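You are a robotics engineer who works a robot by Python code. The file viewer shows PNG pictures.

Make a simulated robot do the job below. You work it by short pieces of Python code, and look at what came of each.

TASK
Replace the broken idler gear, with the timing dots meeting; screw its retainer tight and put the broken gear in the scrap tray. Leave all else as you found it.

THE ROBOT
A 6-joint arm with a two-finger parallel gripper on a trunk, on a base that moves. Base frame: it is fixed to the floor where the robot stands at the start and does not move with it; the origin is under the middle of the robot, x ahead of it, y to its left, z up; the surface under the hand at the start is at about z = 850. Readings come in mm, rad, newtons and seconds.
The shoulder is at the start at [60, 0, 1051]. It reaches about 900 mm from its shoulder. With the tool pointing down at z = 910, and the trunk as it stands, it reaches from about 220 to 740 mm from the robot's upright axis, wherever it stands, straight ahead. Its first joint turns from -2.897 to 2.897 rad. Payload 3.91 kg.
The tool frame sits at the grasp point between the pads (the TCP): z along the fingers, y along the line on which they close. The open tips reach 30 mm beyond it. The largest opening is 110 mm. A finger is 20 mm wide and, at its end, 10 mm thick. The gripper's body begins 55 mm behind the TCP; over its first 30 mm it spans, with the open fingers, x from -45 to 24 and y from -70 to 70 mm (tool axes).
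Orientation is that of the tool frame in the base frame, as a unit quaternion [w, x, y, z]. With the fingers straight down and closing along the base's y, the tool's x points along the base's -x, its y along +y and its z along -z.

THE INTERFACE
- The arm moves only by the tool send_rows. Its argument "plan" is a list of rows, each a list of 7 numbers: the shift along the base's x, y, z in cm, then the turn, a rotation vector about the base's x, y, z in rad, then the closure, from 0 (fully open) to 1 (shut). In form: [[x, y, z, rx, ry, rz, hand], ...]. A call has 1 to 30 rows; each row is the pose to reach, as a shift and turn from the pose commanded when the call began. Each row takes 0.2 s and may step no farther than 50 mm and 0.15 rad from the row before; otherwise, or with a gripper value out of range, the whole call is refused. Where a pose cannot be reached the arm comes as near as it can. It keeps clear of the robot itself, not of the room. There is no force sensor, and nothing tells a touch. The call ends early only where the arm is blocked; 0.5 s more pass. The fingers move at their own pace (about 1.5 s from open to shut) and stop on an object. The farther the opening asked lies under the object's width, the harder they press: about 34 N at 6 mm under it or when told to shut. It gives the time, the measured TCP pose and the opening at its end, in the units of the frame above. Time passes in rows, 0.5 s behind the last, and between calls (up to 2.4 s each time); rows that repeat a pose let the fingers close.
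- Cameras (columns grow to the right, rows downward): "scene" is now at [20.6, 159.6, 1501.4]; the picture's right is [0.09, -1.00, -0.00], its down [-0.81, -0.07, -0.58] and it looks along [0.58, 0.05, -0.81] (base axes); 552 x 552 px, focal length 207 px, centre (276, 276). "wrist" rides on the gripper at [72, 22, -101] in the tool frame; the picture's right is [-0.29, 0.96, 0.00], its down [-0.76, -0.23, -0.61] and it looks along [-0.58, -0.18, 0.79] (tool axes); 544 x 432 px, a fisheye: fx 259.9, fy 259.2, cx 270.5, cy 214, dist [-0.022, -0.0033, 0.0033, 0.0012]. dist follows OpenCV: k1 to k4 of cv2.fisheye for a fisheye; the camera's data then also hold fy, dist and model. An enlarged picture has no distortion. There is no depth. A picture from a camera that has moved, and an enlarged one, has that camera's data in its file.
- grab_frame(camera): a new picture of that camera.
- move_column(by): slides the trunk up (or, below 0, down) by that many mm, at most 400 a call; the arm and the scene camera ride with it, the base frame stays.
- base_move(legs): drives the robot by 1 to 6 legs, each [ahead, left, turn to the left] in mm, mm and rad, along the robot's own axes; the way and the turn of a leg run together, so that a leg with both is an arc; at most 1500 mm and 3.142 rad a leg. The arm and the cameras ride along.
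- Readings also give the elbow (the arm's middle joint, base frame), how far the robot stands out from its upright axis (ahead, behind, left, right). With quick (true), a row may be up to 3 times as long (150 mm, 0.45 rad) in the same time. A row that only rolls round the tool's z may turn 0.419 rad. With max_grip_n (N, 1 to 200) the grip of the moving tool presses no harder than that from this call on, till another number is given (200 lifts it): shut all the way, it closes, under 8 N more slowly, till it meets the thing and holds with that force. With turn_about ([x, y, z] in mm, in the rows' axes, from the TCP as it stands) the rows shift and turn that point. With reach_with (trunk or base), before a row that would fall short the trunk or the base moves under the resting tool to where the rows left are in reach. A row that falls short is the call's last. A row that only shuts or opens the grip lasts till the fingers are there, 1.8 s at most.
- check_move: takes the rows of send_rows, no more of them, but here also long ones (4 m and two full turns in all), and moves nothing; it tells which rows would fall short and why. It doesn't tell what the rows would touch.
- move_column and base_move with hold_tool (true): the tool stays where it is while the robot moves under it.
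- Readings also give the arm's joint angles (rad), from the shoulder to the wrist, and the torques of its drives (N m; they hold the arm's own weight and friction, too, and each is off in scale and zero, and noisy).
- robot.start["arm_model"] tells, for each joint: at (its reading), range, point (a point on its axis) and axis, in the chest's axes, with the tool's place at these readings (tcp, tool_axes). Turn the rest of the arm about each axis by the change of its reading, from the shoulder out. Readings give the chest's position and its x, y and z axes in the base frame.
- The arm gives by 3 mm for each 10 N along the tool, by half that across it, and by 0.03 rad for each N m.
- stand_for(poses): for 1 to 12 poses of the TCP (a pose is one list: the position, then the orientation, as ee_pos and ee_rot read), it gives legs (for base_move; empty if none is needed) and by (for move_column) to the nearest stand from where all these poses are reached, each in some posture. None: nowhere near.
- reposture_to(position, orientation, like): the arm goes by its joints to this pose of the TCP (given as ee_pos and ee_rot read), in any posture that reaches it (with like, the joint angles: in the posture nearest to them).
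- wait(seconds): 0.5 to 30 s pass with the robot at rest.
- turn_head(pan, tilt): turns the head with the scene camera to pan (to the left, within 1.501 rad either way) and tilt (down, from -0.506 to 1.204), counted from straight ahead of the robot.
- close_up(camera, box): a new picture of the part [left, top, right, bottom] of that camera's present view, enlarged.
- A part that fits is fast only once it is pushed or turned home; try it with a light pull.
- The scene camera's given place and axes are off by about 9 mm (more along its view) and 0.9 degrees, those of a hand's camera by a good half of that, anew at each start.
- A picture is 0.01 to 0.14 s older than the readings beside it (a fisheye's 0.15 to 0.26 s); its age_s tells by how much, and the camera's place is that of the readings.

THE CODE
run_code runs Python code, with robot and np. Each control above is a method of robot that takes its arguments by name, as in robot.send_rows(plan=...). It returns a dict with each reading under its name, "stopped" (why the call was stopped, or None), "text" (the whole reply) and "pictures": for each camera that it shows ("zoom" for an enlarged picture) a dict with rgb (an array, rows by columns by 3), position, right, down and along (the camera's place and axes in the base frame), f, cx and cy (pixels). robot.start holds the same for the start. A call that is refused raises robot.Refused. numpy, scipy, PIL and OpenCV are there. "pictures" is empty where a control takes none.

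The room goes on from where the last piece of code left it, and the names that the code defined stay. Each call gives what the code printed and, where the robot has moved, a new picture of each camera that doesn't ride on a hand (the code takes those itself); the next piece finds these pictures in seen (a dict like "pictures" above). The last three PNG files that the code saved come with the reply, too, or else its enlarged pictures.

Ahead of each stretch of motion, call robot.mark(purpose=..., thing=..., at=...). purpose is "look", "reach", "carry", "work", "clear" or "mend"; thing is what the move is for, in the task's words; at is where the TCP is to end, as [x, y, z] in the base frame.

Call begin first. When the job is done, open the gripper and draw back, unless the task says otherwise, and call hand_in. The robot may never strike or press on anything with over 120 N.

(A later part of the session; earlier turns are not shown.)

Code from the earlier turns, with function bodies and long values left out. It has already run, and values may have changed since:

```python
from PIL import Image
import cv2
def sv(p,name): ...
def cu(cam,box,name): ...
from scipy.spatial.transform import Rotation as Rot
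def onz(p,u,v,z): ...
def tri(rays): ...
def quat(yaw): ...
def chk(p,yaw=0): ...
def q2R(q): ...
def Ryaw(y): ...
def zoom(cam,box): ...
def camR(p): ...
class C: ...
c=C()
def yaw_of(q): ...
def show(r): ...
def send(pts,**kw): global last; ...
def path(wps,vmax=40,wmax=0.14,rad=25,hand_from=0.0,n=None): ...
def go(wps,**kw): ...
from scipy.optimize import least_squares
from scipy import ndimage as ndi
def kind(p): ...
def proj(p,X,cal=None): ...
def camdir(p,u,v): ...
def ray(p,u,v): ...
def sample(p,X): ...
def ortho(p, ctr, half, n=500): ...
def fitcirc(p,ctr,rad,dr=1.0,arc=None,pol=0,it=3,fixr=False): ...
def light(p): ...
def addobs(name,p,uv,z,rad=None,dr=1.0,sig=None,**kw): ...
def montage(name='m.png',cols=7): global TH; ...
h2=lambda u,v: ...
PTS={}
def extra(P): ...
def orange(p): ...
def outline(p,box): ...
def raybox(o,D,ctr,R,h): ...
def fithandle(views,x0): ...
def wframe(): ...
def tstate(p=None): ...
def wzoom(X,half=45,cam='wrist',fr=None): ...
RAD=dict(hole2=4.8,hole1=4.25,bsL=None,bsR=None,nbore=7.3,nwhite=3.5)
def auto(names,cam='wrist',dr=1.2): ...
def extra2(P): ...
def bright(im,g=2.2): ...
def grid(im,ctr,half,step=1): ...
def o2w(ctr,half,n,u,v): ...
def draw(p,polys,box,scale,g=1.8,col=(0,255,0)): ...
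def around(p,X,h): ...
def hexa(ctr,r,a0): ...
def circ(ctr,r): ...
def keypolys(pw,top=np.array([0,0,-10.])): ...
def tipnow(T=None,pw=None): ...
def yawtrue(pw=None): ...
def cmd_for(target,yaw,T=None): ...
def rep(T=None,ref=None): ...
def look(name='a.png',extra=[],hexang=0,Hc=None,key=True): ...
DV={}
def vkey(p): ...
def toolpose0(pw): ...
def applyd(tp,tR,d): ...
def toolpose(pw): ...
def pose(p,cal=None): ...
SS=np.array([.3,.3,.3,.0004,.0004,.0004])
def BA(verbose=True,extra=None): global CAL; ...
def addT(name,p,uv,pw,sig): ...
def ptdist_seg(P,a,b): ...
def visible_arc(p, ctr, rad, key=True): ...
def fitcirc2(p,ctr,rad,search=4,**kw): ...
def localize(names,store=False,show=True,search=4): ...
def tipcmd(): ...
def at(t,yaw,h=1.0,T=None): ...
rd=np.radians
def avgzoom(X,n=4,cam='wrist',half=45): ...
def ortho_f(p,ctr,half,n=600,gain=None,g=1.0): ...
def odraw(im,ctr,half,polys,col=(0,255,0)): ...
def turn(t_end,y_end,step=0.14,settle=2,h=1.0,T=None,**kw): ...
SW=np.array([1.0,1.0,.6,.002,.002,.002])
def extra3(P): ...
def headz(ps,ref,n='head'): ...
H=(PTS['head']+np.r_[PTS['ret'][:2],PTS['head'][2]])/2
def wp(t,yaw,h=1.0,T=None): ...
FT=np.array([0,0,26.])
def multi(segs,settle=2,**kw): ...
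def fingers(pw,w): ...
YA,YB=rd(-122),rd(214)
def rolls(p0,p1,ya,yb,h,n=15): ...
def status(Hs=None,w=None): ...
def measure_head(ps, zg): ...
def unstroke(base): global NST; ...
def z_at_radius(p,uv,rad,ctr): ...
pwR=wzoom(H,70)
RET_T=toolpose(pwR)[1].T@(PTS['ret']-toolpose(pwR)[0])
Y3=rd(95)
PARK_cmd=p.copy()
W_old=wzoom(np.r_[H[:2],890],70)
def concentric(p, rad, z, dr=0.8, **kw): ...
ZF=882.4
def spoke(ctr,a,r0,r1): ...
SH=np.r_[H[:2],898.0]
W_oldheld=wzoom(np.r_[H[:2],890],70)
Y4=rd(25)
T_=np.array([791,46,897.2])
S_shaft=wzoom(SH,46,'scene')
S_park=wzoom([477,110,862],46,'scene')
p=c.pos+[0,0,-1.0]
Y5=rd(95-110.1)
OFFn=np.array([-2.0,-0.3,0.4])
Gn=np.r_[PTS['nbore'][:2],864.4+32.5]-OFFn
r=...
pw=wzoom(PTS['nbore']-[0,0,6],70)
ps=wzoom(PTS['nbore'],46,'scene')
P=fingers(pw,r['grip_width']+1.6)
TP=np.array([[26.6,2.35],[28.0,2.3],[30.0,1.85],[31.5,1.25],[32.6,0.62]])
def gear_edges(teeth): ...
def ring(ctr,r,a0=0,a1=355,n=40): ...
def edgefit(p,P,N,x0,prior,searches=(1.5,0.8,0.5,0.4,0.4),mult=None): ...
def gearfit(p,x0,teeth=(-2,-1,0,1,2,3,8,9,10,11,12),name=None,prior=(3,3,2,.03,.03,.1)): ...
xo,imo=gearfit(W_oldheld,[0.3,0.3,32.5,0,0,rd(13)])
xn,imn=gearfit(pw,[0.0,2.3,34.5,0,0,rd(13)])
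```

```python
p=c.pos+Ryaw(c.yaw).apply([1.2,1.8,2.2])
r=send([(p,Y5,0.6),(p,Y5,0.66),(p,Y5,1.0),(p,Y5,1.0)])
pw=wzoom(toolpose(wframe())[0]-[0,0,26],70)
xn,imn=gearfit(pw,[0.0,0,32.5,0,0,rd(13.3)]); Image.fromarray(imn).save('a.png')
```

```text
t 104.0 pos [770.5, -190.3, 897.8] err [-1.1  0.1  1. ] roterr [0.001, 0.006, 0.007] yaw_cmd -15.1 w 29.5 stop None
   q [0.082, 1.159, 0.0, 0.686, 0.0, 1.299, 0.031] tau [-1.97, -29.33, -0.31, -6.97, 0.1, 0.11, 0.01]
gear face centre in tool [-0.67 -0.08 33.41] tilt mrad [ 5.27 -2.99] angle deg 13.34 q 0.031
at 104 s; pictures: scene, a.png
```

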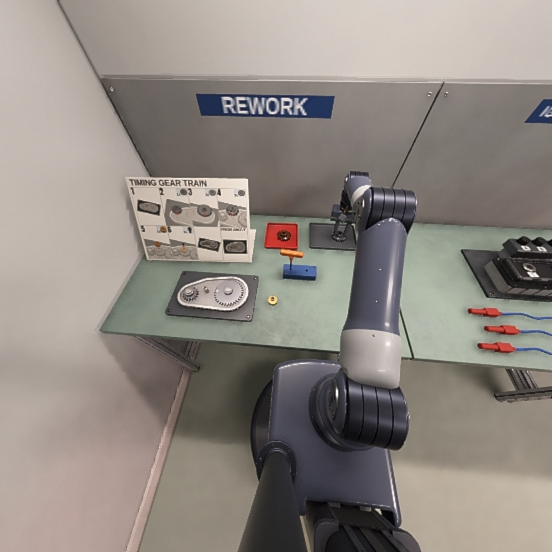

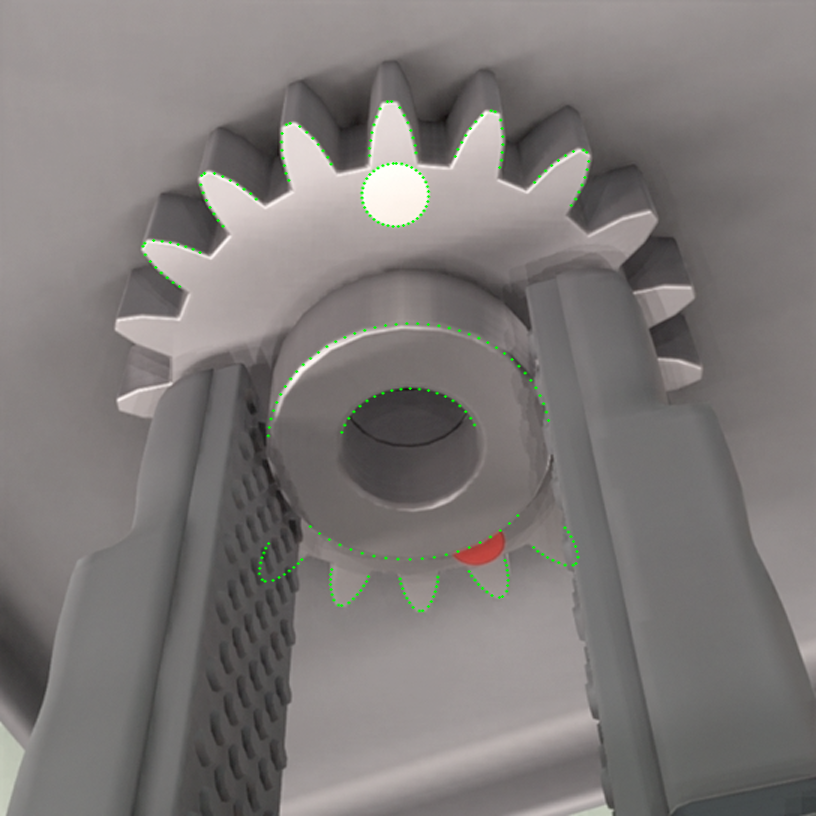

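```python
robot.mark(purpose='carry',thing='new idler gear onto its shaft',at=[519,337,916])
GB=np.array([xn[0],xn[1],xn[2]+12])   # bore mouth (underside) in the tool frame
Y6=rd(95.0+0.1); OFF=np.array([-1.5,-0.3,0.3])
hov=SH+[0,0,4]-OFF-Ryaw(Y6).apply(GB)
p=c.pos.copy()
r=multi([[(p+[0,0,4],Y5,1.0)],lambda:path([([p[0],p[1],945],Y5,1.0),([730,-110,1045],rd(5),1.0),([600,150,1052],rd(60),1.0),(hov+[0,0,45],Y6,1.0),(hov+[0,0,9],Y6,1.0)],rad=55,vmax=42),[(hov+[0,0,3],Y6,1),(hov,Y6,1)]],settle=3)
def gearstate(name='a.png'):
    global xn,GB
    fr=localize(['bwhite','pred'] if PRED_OK else ['bwhite'])
    tp,tR=toolpose(fr)
    pw=wzoom(tp-[0,0,26],70); xn,imn=gearfit(pw,xn); GB=np.array([xn[0],xn[1],xn[2]+12])
    t=rep(GB,SH)
    wd=tR@Rot.from_euler('z',xn[5]).apply([1,0,0]); print('white dot direction %.2f (want -98.15)'%np.degrees(np.arctan2(wd[1],wd[0])))
    ps=wzoom(SH,46,'scene'); pw=wzoom(SH+[0,-12,0],90)
    P=[circ(SH,7),circ(t,7.3)]+[circ(t+[0,0,12],32.65)]
    Image.fromarray(np.hstack([draw(pw,P[:2],(22,22,522,522),1.5)[:750,:750],draw(ps,P,around(ps,SH,94),4)[:750,:750]])).save(name)
    return pw,ps
PRED_OK=True
pw,ps=gearstate()
```

```text
rows 25
t 109.7 pos [519.5, 337.4, 949.0] err [-1.1  0.5  1.9] roterr [0.003, -0.003, -0.001] yaw_cmd 95.1 w 29.5 stop None
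   q [-0.949, 0.799, 0.0, 1.215, 0.0, 1.121, -0.855] tau [-0.81, -26.0, -0.34, -8.32, 0.06, 0.17, 0.01]
   bwhite r 3.34 q 0.02 ok;   pred r 2.14 q 0.20 REJ;
   d [-0.17 -0.11 -0.01 -0.02  0.04 -0.02] res [0.]
gear face centre in tool [-0.69 -0.01 33.35] tilt mrad [  5.34 -10.05] angle deg 13.31 q 0.053
tip-ref [-1.06  0.47  5.59] | tip-cmdtip [-2.48  0.15  1.83] | rot err mrad [ 4.4 -2.1 -0.2]
white dot direction -98.22 (want -98.15)
at 110 s; pictures: scene, a.png
```

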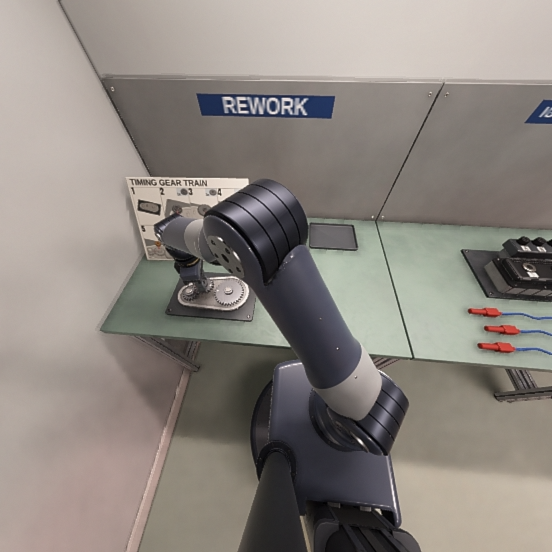

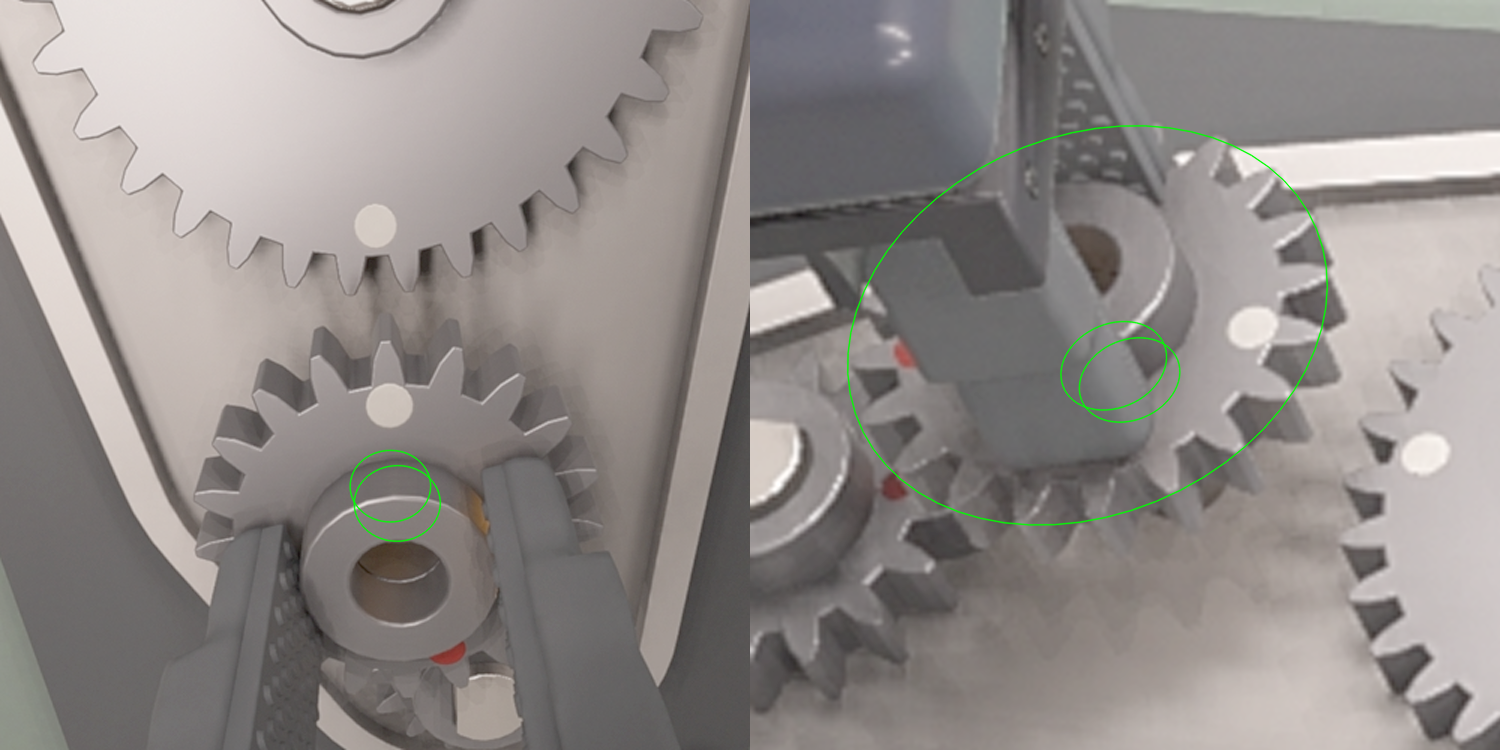

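```python
def scene_fix(names=('bwhite',),ps=None):
    ps=ps or wzoom(SH,46,'scene'); k=vkey(ps); DV.pop(k,None); got=[]
    for n in names:
        X,rad,q=fitcirc2(ps,PTS[n],RAD[n],1.0)
        if q<0.1 and abs(rad-RAD[n])<0.25: got.append((n,camdir(ps,*proj(ps,X))))
    def f(d):
        DV[k]=d; o,R=pose(ps); return np.concatenate([d/SS]+[np.cross((PTS[n]-o)@R,dd)/0.07 for n,dd in got])
    DV[k]=least_squares(f,np.zeros(6),x_scale=SS).x
    return ps
def localize2(names,Tpts,snames=('bwhite',)):
    """wrist view of fixed landmarks + scene view of hand-fixed circles (point in tool, radius, fit options)"""
    fr=localize(names,show=False); k=vkey(fr); got=[]
    for n in names:
        p=wzoom(PTS[n],45,'wrist',fr)
        if p is None: continue
        X,rad,q=fitcirc2(p,PTS[n],RAD[n],1.0)
        if q<0.085 and abs(rad-RAD[n])<0.18: got.append((n,camdir(p,*proj(p,X))))
    ps=scene_fix(snames); tp,tR=toolpose(fr); sg=[]
    for T,rr,kw in Tpts:
        X,rad,q=fitcirc2(ps,tp+tR@T,rr,2.5,**kw); print('   scene fit r %.2f q %.2f'%(rad,q),np.round(X-(tp+tR@T),2)); sg.append((T,ray(ps,*proj(ps,X))))
    def f(d):
        DV[k]=d; o,R=pose(fr); tp,tR=toolpose(fr)
        return np.concatenate([d/SW]+[np.cross((PTS[n]-o)@R,dd)/0.06 for n,dd in got]+[np.cross(tp+tR@T-oo,dd)/0.12 for T,(oo,dd) in sg])
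    s=least_squares(f,DV.get(k,np.zeros(6)).copy(),x_scale=SW); DV[k]=s.x
    print('   used',[g[0] for g in got],'d',s.x*[1,1,1,1e3,1e3,1e3],'res',np.round(np.linalg.norm(s.fun[6:].reshape(-1,3),axis=1),1))
    return fr
def gearstate(name='a.png',names=('bwhite',)):
    global xn,GB
    fr=wframe(); tp,tR=toolpose(fr)
    pw=wzoom(tp-[0,0,26],70); xn,imn=gearfit(pw,xn); 
    Rg=Rot.from_euler('xy',xn[3:5])*Rot.from_euler('z',xn[5]); GB=xn[:3]+Rg.apply([0,0,12])
    fr=localize2(list(names),[(xn[:3]+Rg.apply([23.1,0,-.35]),3.45,{})]); tp,tR=toolpose(fr)
    t=rep(GB,SH)
    wd=tR@Rg.apply([1,0,0]); print('white dot direction %.2f (want -98.15)'%np.degrees(np.arctan2(wd[1],wd[0])),'gear axis',tR@Rg.apply([0,0,-1e3]))
    ps=wzoom(SH,46,'scene'); pw=wzoom(SH+[0,-12,0],90)
    P=[circ(SH,7),circ(t,7.3)]+[circ(t+[0,0,12],32.65)]
    Image.fromarray(np.hstack([draw(pw,[],(22,22,522,522),1.5)[:750,:750],draw(ps,P,around(ps,SH,94),4)[:750,:750]])).save(name)
    return t
t=gearstate()
```

```text
gear face centre in tool [-0.7  -0.01 33.36] tilt mrad [  5.02 -10.52] angle deg 13.30 q 0.054
   scene fit r 3.36 q 0.04 [ 0.74 -0.12  0.  ]
   used ['bwhite'] d [-0.13 -0.46  0.99  0.87  0.94 -0.47] res [0.7 1.4]
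tip-ref [-1.01  0.3   6.59] | tip-cmdtip [-2.48 -0.16  2.84] | rot err mrad [ 5.2 -1.2 -0.6]
white dot direction -98.24 (want -98.15) gear axis [ -5.29 -16.16 999.86]
at 110 s; pictures: a.png
```

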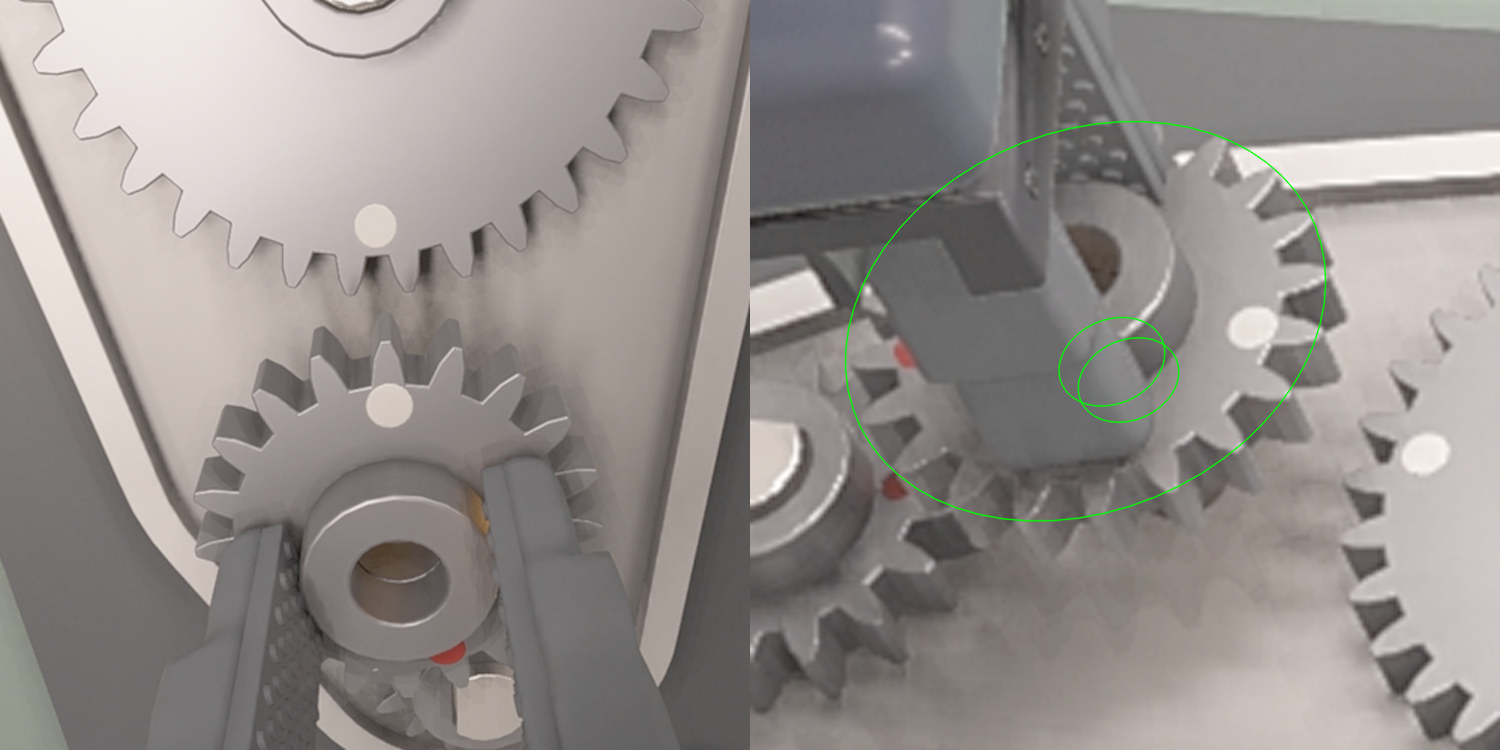

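```python
p=c.pos+[1.0,-0.3,-4.0]
r=send([(c.pos+[0.8,-0.25,-2.2],Y6,1),(p,Y6,1),(p,Y6,1),(p,Y6,1),(p,Y6,1)])
t=gearstate()
```

```text
t 110.8 pos [521.3, 336.7, 943.8] err [-0.3  0.1  0.7] roterr [0.002, -0.004, -0.001] yaw_cmd 95.1 w 29.5 stop None
   q [-0.948, 0.808, 0.0, 1.216, 0.0, 1.11, -0.857] tau [-1.35, -26.83, -0.54, -7.47, 0.03, 0.01, 0.08]
gear face centre in tool [-0.72  0.   33.38] tilt mrad [  5.15 -11.32] angle deg 13.28 q 0.054
   scene fit r 3.37 q 0.03 [-0.39 -0.46  0.  ]
   used ['bwhite'] d [ 1.21 -0.51 -0.57  1.58 -0.31  0.  ] res [1.  2.2]
tip-ref [ 1.1   0.45 -0.03] | tip-cmdtip [-1.36  0.27  0.24] | rot err mrad [ 5.8 -0.9 -2.2]
white dot direction -98.31 (want -98.15) gear axis [ -5.07 -17.53 999.83]
at 111 s; pictures: scene, a.png
```

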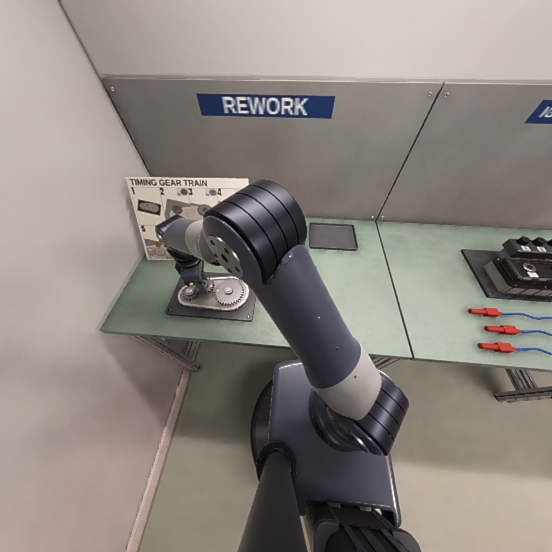

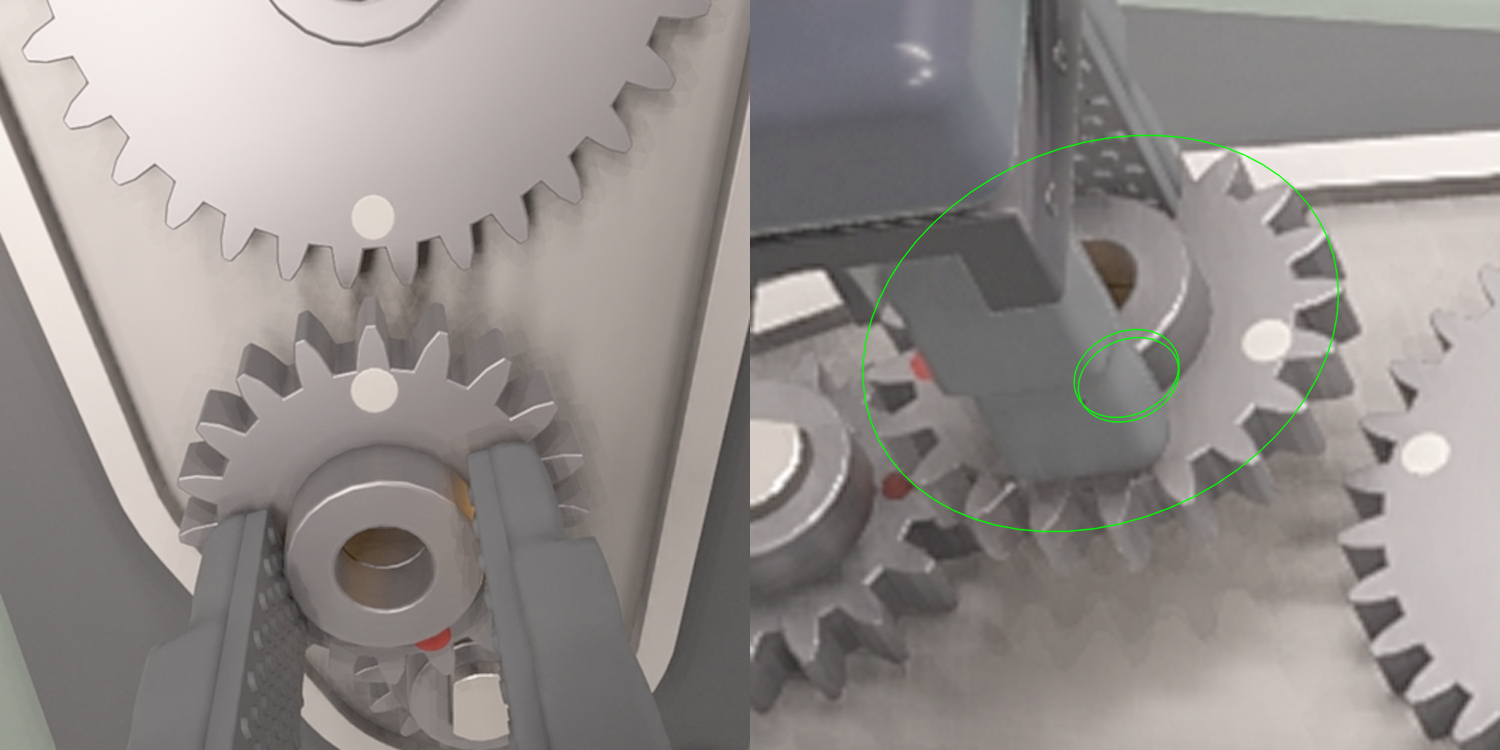

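```python
p=c.pos+[-0.95,-0.4,0.0]; Y6=rd(95.2)
r=send([(p+[0,0,0.2],Y6,1),(p+[0,0,0.2],Y6,1),(p+[0,0,-1],Y6,1),(p+[0,0,-2.5],Y6,1),(p+[0,0,-4],Y6,1),(p+[0,0,-4],Y6,1),(p+[0,0,-4],Y6,1)])
t=gearstate()
```

```text
t 112.3 pos [519.4, 335.7, 942.1] err [-1.2 -0.5  3. ] roterr [0.006, -0.005, -0.003] yaw_cmd 95.2 w 29.5 stop None
   q [-0.948, 0.808, 0.0, 1.225, 0.002, 1.1, -0.859] tau [-0.6, -24.94, -0.46, -6.11, -0.06, 0.5, -0.01]
gear face centre in tool [-0.75 -0.01 33.43] tilt mrad [  4.89 -12.26] angle deg 13.29 q 0.054
   scene fit r 3.37 q 0.05 [-0.24 -0.34  0.  ]
   used ['bwhite'] d [ 0.21 -0.42 -0.35  1.14 -0.04 -0.07] res [0.8 1.7]
tip-ref [-0.   -0.18 -1.3 ] | tip-cmdtip [-1.52 -0.01  3.02] | rot err mrad [ 6.8 -3.5 -1.1]
white dot direction -98.15 (want -98.15) gear axis [ -7.3  -19.42 999.78]
at 112 s; pictures: scene, a.png
```

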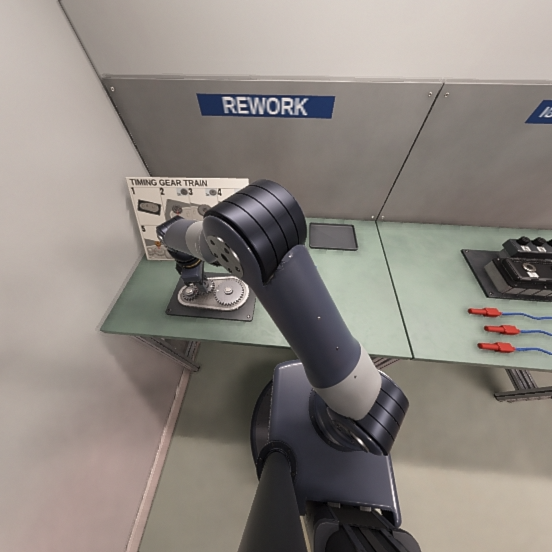

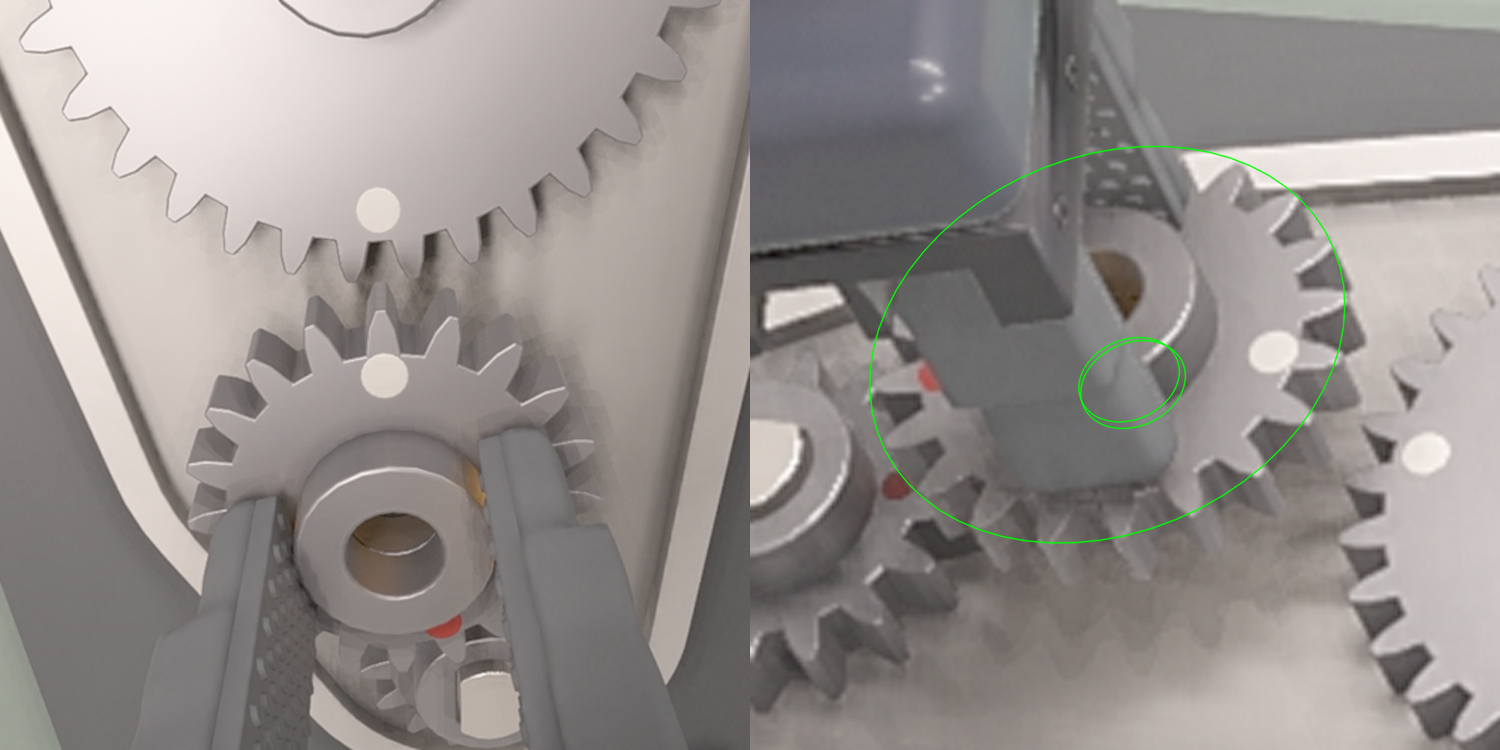

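```python
fr=wframe(); tp,tR=toolpose(fr); Rg=Rot.from_euler('xy',xn[3:5])*Rot.from_euler('z',xn[5])
def gW(Q): return tp+(xn[:3]+Rg.apply(np.array(Q,float)*[1,-1,-1]))@tR.T
pz=wzoom(gW([30,0,-6]),30)
P=[gW([[32.65,-1.5,z],[32.65,1.5,z]]) for z in (0,-10,-11,-12,-13)]
im=draw(pz,P,(72,72,472,472),2.4,1.5); Image.fromarray(im).save('a.png')
```

```text
at 112 s; pictures: a.png
```

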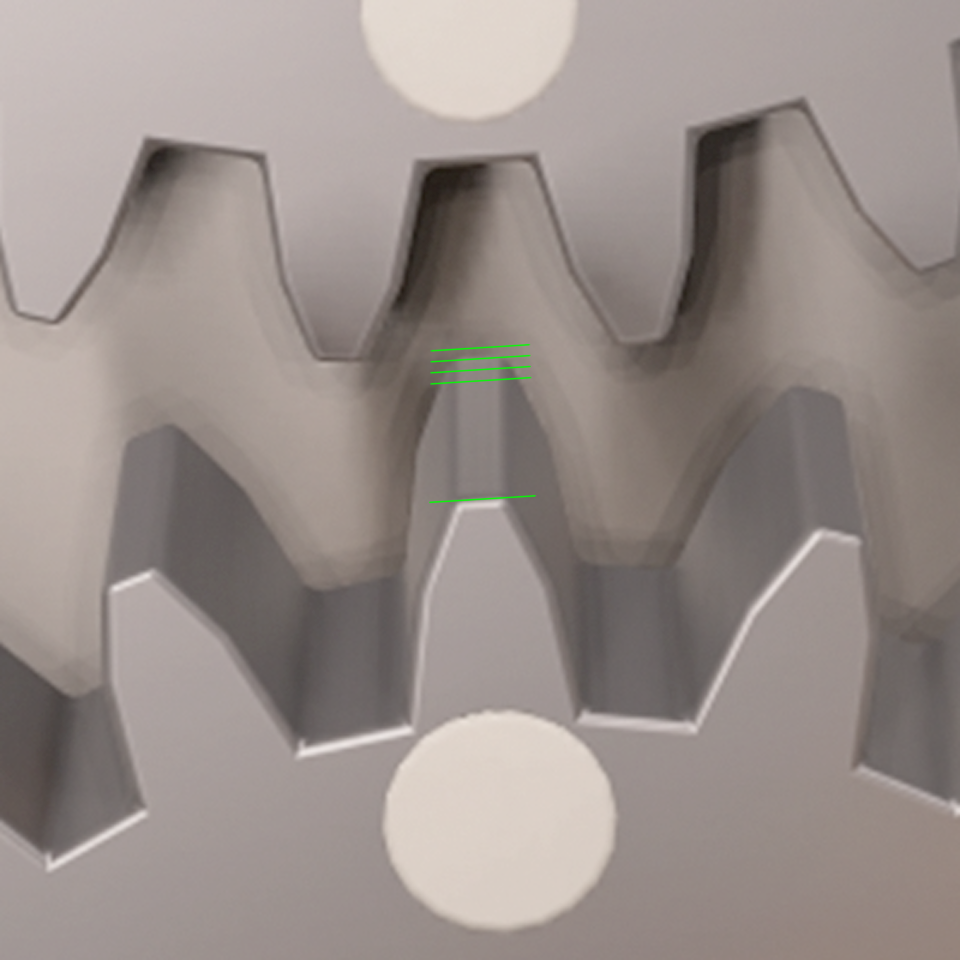

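```python
p=c.pos+[0.25,0.35,0.0]
r=send([(p,Y6,1),(p+[0,0,-1],Y6,1),(p+[0,0,-2],Y6,1),(p+[0,0,-3],Y6,1),(p+[0,0,-3],Y6,1),(p+[0,0,-3],Y6,1)])
t=gearstate()
```

```text
t 113.6 pos [518.5, 337.6, 936.6] err [-2.4  1.   0.5] roterr [0.003, -0.006, -0.003] yaw_cmd 95.2 w 29.5 stop None
   q [-0.949, 0.817, 0.0, 1.227, 0.0, 1.091, -0.855] tau [-1.69, -26.55, -0.49, -6.96, 0.12, 0.6, 0.05]
gear face centre in tool [-0.75  0.   33.39] tilt mrad [  3.11 -14.07] angle deg 13.25 q 0.053
   scene fit r 3.39 q 0.03 [ 0.94 -0.13  0.  ]
   used ['bwhite'] d [ 0.72 -0.54  1.29  0.23  0.51 -0.43] res [0.7 1.5]
tip-ref [-0.05  0.18 -6.82] | tip-cmdtip [-1.78 -0.02  0.46] | rot err mrad [ 4.7 -2.3 -2.8]
white dot direction -98.21 (want -98.15) gear axis [ -4.17 -18.96 999.81]
at 114 s; pictures: scene, a.png
```

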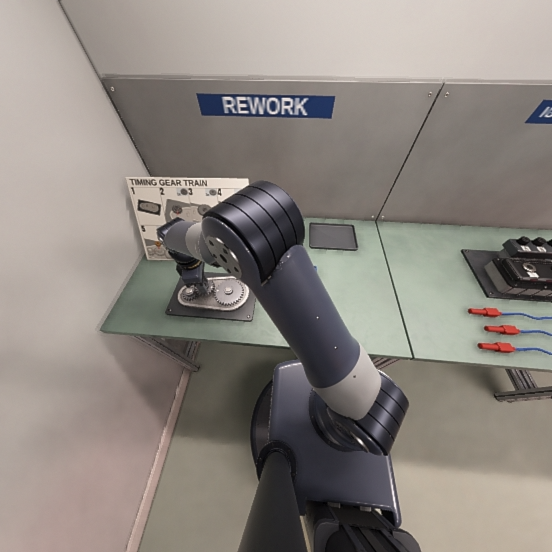

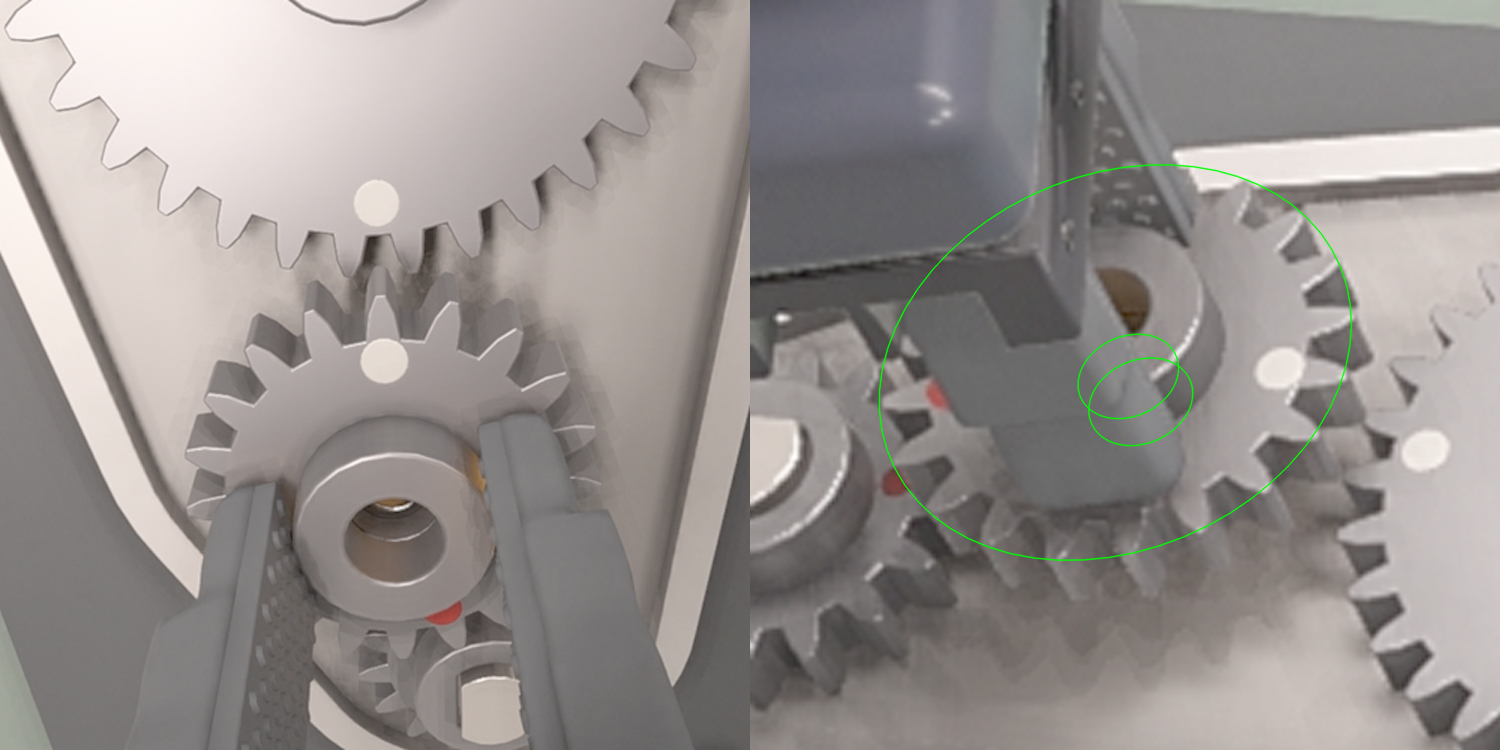

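```python
p=c.pos+[0.25,0.2,0.0]
r=send([(p+[0,0,-z],Y6,1) for z in (2.5,5.5,8,10,12,13,13,13)])
t=gearstate()
if t[2]-SH[2]<-18 and r['joint torques'][1]<-23:
    p=c.pos.copy(); rest=t[2]-870.4
    r=send([(p+[0,0,-z],Y6,1) for z in (3,rest-1.5,rest+0.5,rest+0.5,rest+0.5)])
    t=gearstate(names=('bwhite','pred'))
```

```text
t 115.3 pos [520.1, 337.0, 924.4] err [-1.   0.2  1.3] roterr [0.001, -0.001, -0.003] yaw_cmd 95.2 w 29.5 stop None
   q [-0.948, 0.838, 0.0, 1.23, 0.002, 1.068, -0.859] tau [-0.78, -27.18, -0.55, -8.11, -0.04, -0.08, 0.07]
gear face centre in tool [-0.69  0.02 33.31] tilt mrad [  2.61 -11.2 ] angle deg 13.26 q 0.051
   scene fit r 3.40 q 0.03 [ 0.07 -0.34  0.  ]
   used ['bwhite'] d [ 0.85  0.51  0.25  0.28 -0.01 -0.19] res [1.2 2.4]
tip-ref [  0.24   0.38 -19.01] | tip-cmdtip [-1.72  0.07  1.19] | rot err mrad [ 2.3 -0.3 -3. ]
white dot direction -98.23 (want -98.15) gear axis [ -1.94 -13.69 999.9 ]
t 116.4 pos [520.2, 336.9, 915.3] err [-0.9  0.1  1.3] roterr [-0.004, -0.002, -0.002] yaw_cmd 95.2 w 29.5 stop None
   q [-0.949, 0.853, 0.0, 1.23, -0.002, 1.056, -0.855] tau [-0.78, -24.78, -0.76, -6.49, -0.06, 0.22, 0.04]
gear face centre in tool [-0.69 -0.02 33.43] tilt mrad [ 6.25 -8.26] angle deg 13.31 q 0.053
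   scene fit r 3.39 q 0.04 [ 0.39 -0.18  0.  ]
   used ['bwhite', 'pred'] d [-0.17 -0.29  0.15 -2.07 -0.02  0.18] res [1.1 0.7 1.6]
tip-ref [  0.41   0.38 -27.63] | tip-cmdtip [-1.64  0.11  1.78] | rot err mrad [-4.   0.3 -1.2]
white dot direction -98.18 (want -98.15) gear axis [ -5.14  -4.8  999.98]
at 116 s; pictures: scene, a.png
```

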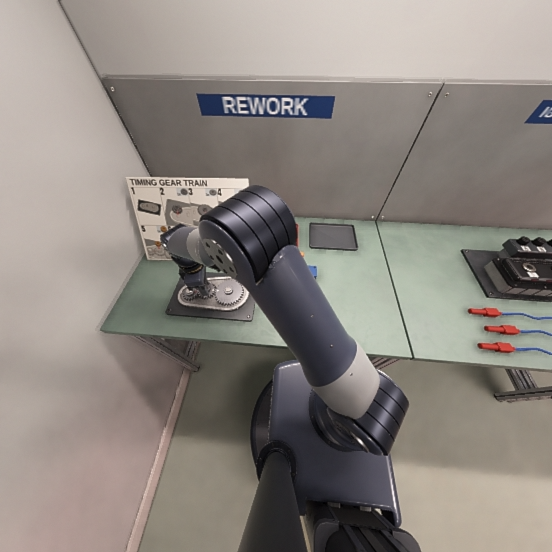

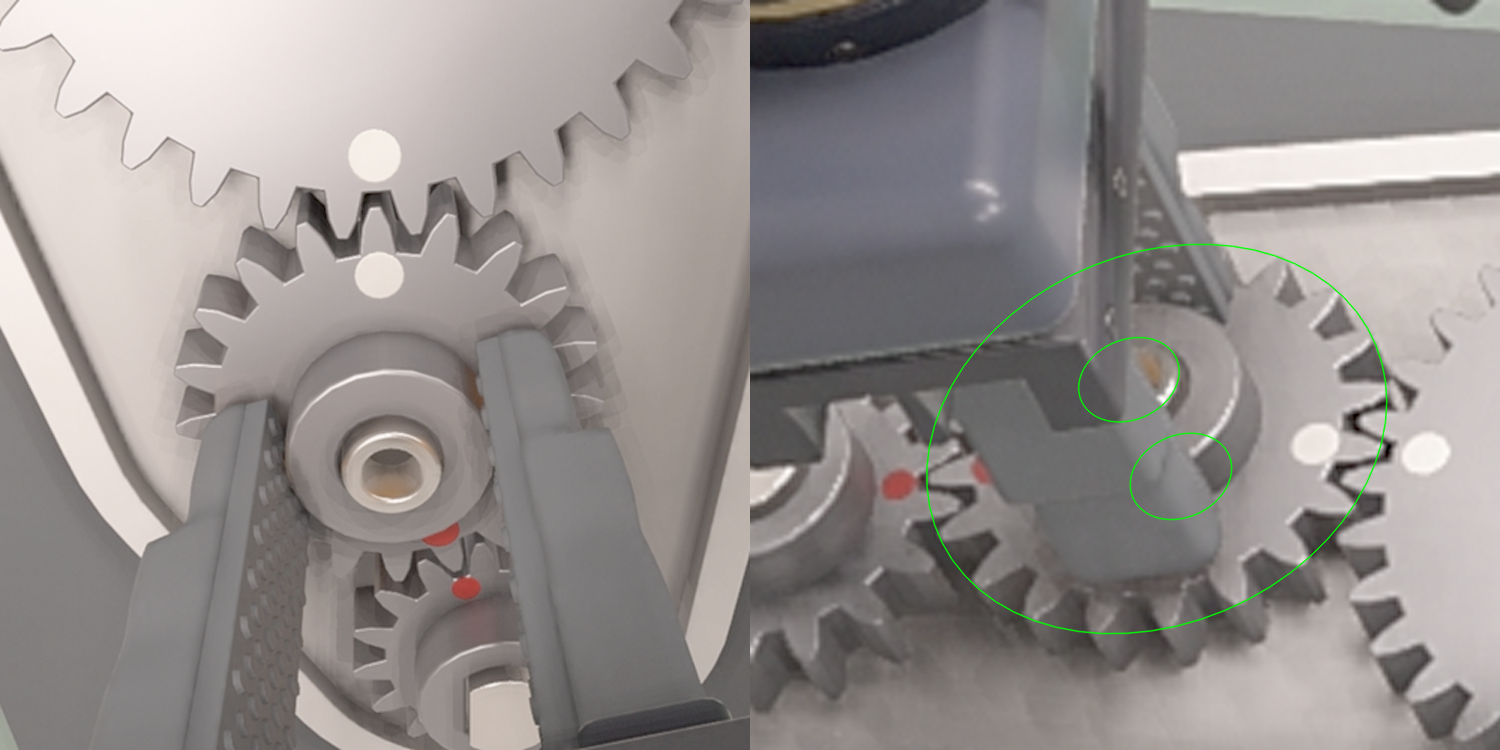

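```python
robot.mark(purpose='clear',thing='new idler gear',at=[519,337,955])
p=c.pos+[0,0,0.5]
r=send([(p,Y6,1.0),(p,Y6,0.58)])
localize(['bwhite','pred'],show=False)
W_new=wzoom(np.r_[H[:2],890],70); xg,im=gearfit(W_new,xn); tp,tR=toolpose(W_new); print('gear face',tp+tR@xg[:3]-np.r_[H[:2],ZF])
print('parked',fitcirc2(S_park,[477,110,862],15.9,3))
robot.mark(purpose='reach',thing='retainer with its screw',at=[477,110,883])
G=PARK_cmd.copy()
r=multi([lambda:path([([p[0],p[1],955],Y6,0.58),([G[0],G[1],945],Y3,0.58),(G+[0,0,12],Y3,0.58)],rad=22,vmax=36),[(G+[0,0,4],Y3,.58),(G,Y3,.58)]],settle=2)
tp,tR=toolpose(wframe()); pw=wzoom(tp-[0,0,21],70)
def retfit(p,x0):
    P,N=ring([0,0,0],15.8,-65,65,30); a,b=ring([0,0,0],15.85,125,150,10); P+=a;N+=b; a,b=ring([0,0,0],15.85,205,235,10); P+=a;N+=b
    x,q,W=edgefit(p,P,N,np.r_[x0,0,0,rd(15)],np.array([3,3,1,.003,.003,.001]),searches=(2,1,.6,.4,.4))
    print('retainer top in tool',x[:3],'q %.3f'%q)
    im=bright(p['rgb'].astype(np.uint8),1.5); im=cv2.resize(im,None,fx=1.4,fy=1.4,interpolation=cv2.INTER_CUBIC)
    for u in proj(p,W(x,np.array(P))): cv2.circle(im,tuple(int((a*1.4-.5)*16) for a in u),14,(0,255,0),-1,cv2.LINE_AA,4)
    return x[:3],im
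xr0,im0=retfit(pwR,RET_T); xr,im=retfit(pw,RET_T); Image.fromarray(np.hstack([im0,im])).save('a.png')
```

```text
t 117.1 pos [518.5, 337.9, 915.2] err [-2.6  1.1  0.7] roterr [-0.007, 0.001, -0.002] yaw_cmd 95.2 w 46.4 stop None
   q [-0.951, 0.855, 0.0, 1.23, -0.002, 1.056, -0.853] tau [-1.4, -26.3, -0.38, -6.35, -0.01, -0.01, 0.04]
gear face centre in tool [-0.76 -0.26 32.6 ] tilt mrad [ 7.14 -9.34] angle deg 13.31 q 0.052
gear face [ 0.17  0.32 -0.34]
parked (array([477.24, 109.38, 862.  ]), np.float64(15.671681196373028), np.float64(0.057733097414151224))
rows 15
t 120.3 pos [478.5, 109.0, 883.1] err [-1.5 -1.   0.6] roterr [-0.007, 0.001, 0.002] yaw_cmd 95.0 w 46.4 stop None
   q [-0.592, 0.59, 0.0, 1.878, -0.003, 0.674, -1.211] tau [-0.9, -17.45, -0.67, -4.47, 0.02, -0.02, -0.02]
retainer top in tool [-0.66 -0.1  21.87] q 0.027
retainer top in tool [ 0.29  0.02 21.74] q 0.024
at 120 s; pictures: scene, a.png
```

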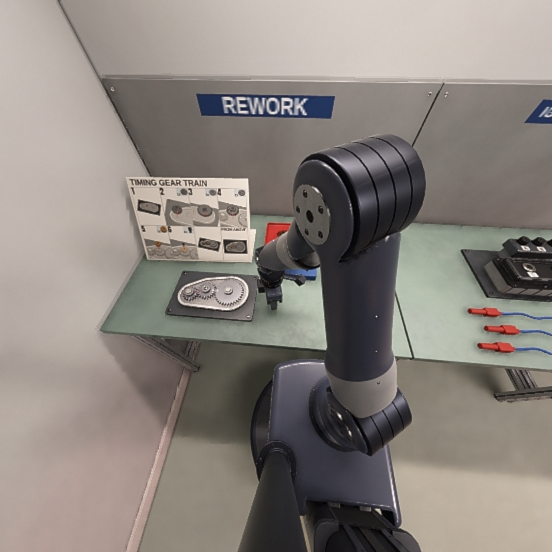

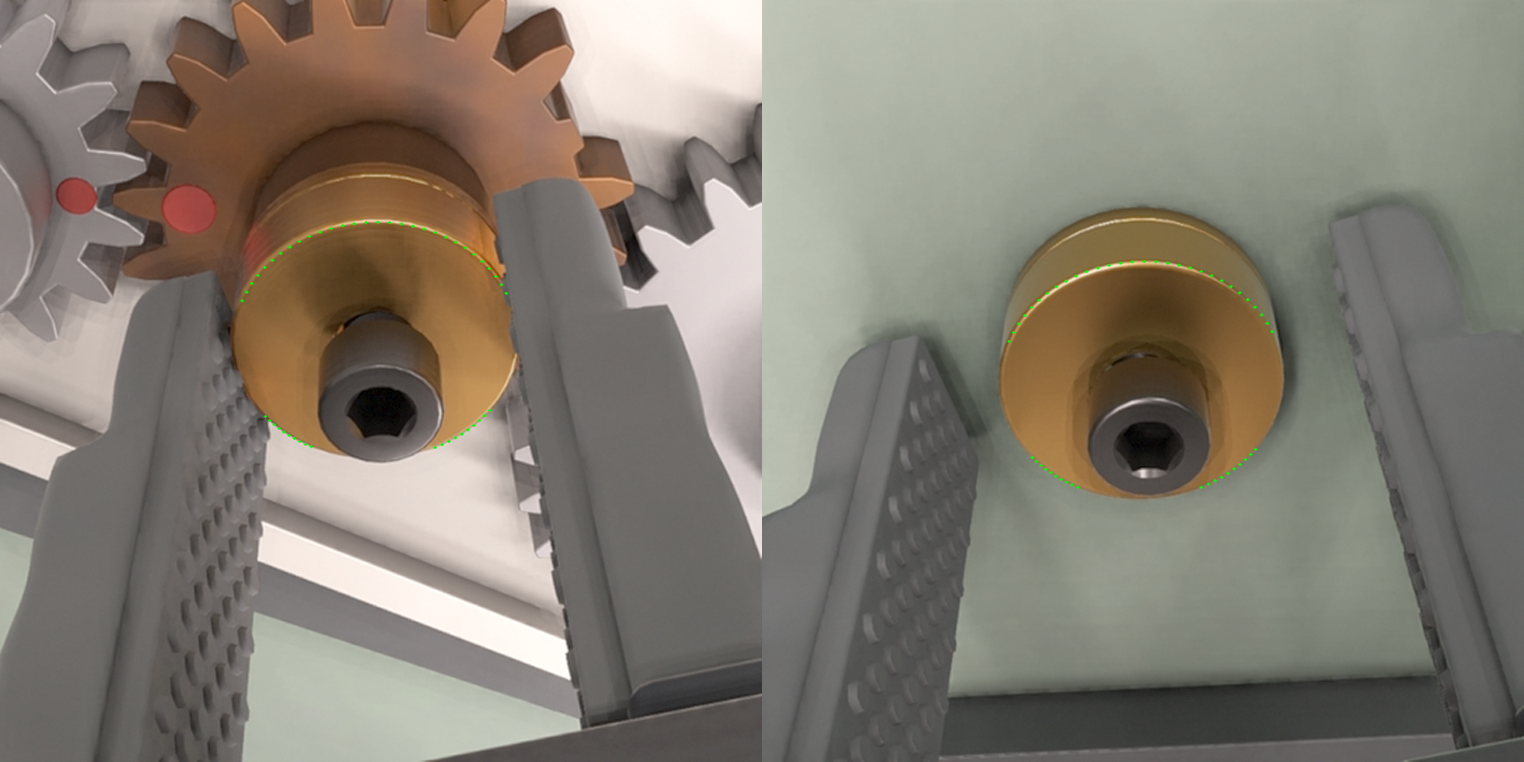

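```python
p=c.pos.copy()
r=send([(p,Y3,0.66),(p,Y3,1.0),(p,Y3,1.0)])
tp,tR=toolpose(wframe()); xr,im=retfit(wzoom(tp-[0,0,21],70),xr)
robot.mark(purpose='carry',thing='retainer with its screw onto the shaft',at=[519,337,930])
OFF=np.array([-1.5,-0.1,0.5])
hov=np.r_[H[:2],917.0]-OFF-Ryaw(YB).apply(xr)
r=multi([[(p+[0,0,5],Y3,1.0)],lambda:path([([p[0],p[1]+5,950],Y3+0.1,1.0),(hov+[0,-8,25],YB-0.1,1.0),(hov+[0,0,6],YB,1.0)],rad=30,wmax=.148,n=20),[(hov+[0,0,2],YB,1),(hov,YB,1)]],settle=4)
def retstate():
    global xr
    fr=localize(['pred','bwhite','ored','owhite']); tp,tR=toolpose(fr)
    pw=wzoom(tp-[0,0,24],70); xr,im=retfit(pw,xr); t=rep(xr,PTS['ret'])
    ps=wzoom(SH,46,'scene'); P=[circ(t,15.9),circ(t-[0,0,13],15.9)]
    Image.fromarray(np.hstack([im[:750,:750],draw(ps,P,around(ps,SH,75),5)])).save('a.png'); return t
t=retstate()
```

```text
t 121.5 pos [478.5, 109.4, 883.5] err [-1.5 -0.6  1. ] roterr [-0.004, 0.001, 0.002] yaw_cmd 95.0 w 30.9 stop None
   q [-0.593, 0.59, 0.0, 1.876, -0.005, 0.677, -1.208] tau [-1.36, -17.32, -0.49, -4.45, 0.02, -0.07, 0.01]
retainer top in tool [-0.12  0.24 21.44] q 0.024
rows 27
t 127.0 pos [518.7, 338.8, 937.8] err [-1.8  1.1 -0.1] roterr [0.002, 0.001, 0.001] yaw_cmd 214.0 w 30.9 stop None
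   q [-0.951, 0.819, 0.0, 1.216, 0.0, 1.105, -2.929] tau [-1.06, -25.87, -0.85, -7.15, 0.03, 0.04, 0.02]
   pred r 2.48 q 0.02 ok;   bwhite r 3.61 q 0.13 REJ;   ored r 3.36 q 0.00 ok;   owhite r 3.20 q 0.22 REJ;
   d [-0.34  1.4   0.29  0.34  0.09 -0.04] res [0.05 0.04]
retainer top in tool [-0.97 -0.06 22.27] q 0.021
tip-ref [-1.98  0.68  6.43] | tip-cmdtip [-2.51  0.81 -1.18] | rot err mrad [-1.3 -0.9  1.2]
at 127 s; pictures: scene, a.png
```

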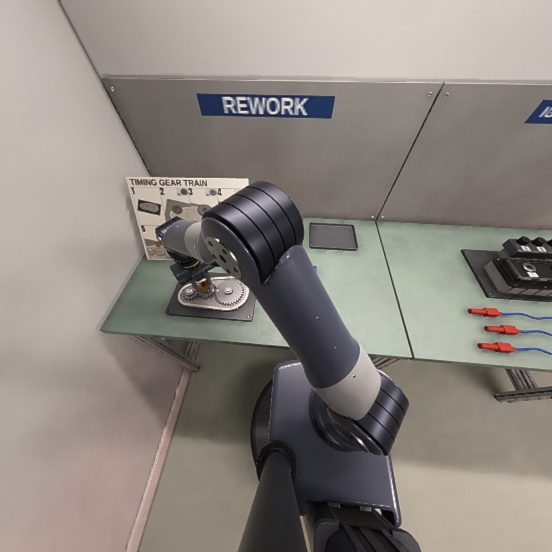

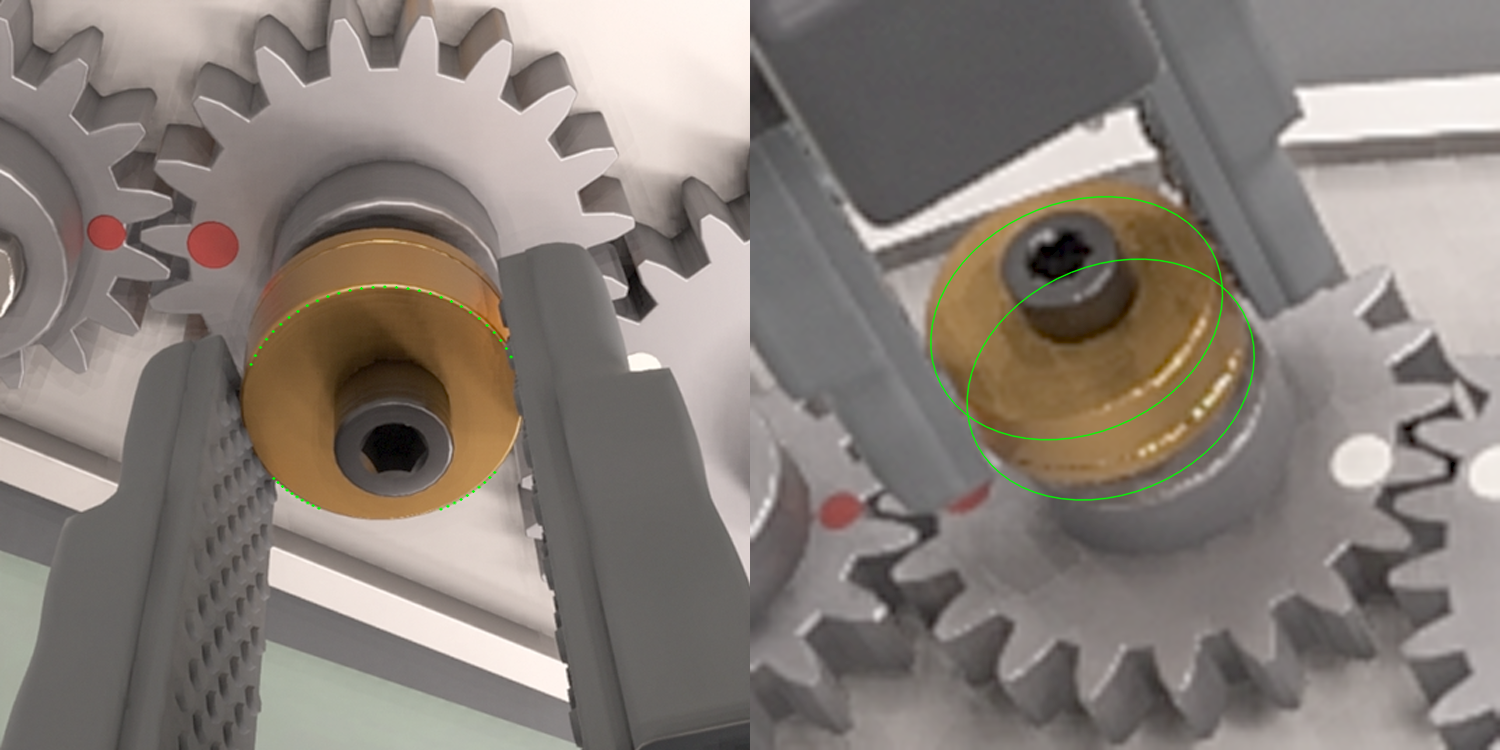

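```python
def retstate(names=('pred','ored'),name='a.png'):
    global xr
    fr=localize(list(names),show=False); tp,tR=toolpose(fr)
    pw=wzoom(tp-[0,0,24],70); xr_,im=retfit(pw,xr); Xw=tp+tR@xr_
    ps=scene_fix(('bwhite','pred')); Xs,rad,q=fitcirc2(ps,Xw,15.9,3,fixr=True)
    t,res=tri([ray(pw,*proj(pw,Xw)),ray(ps,*proj(ps,Xs))]); xr=tR.T@(t-tp)
    print('retainer top - seat',np.round(t-np.r_[H[:2],PTS['ret'][2]],2),'gap',np.round(res,2),'q %.2f'%q,'in tool',xr)
    P=[circ(t,15.9)]
    Image.fromarray(np.hstack([im[:750,:750],draw(ps,P,around(ps,SH,75),5)])).save(name); return t
t=retstate()
```

```text
retainer top in tool [-1.   -0.08 22.32] q 0.015
retainer top - seat [-0.63  1.03  8.35] gap [0.09 0.09] q 0.17 in tool [ 0.26  0.35 20.36]
at 127 s; pictures: a.png
```

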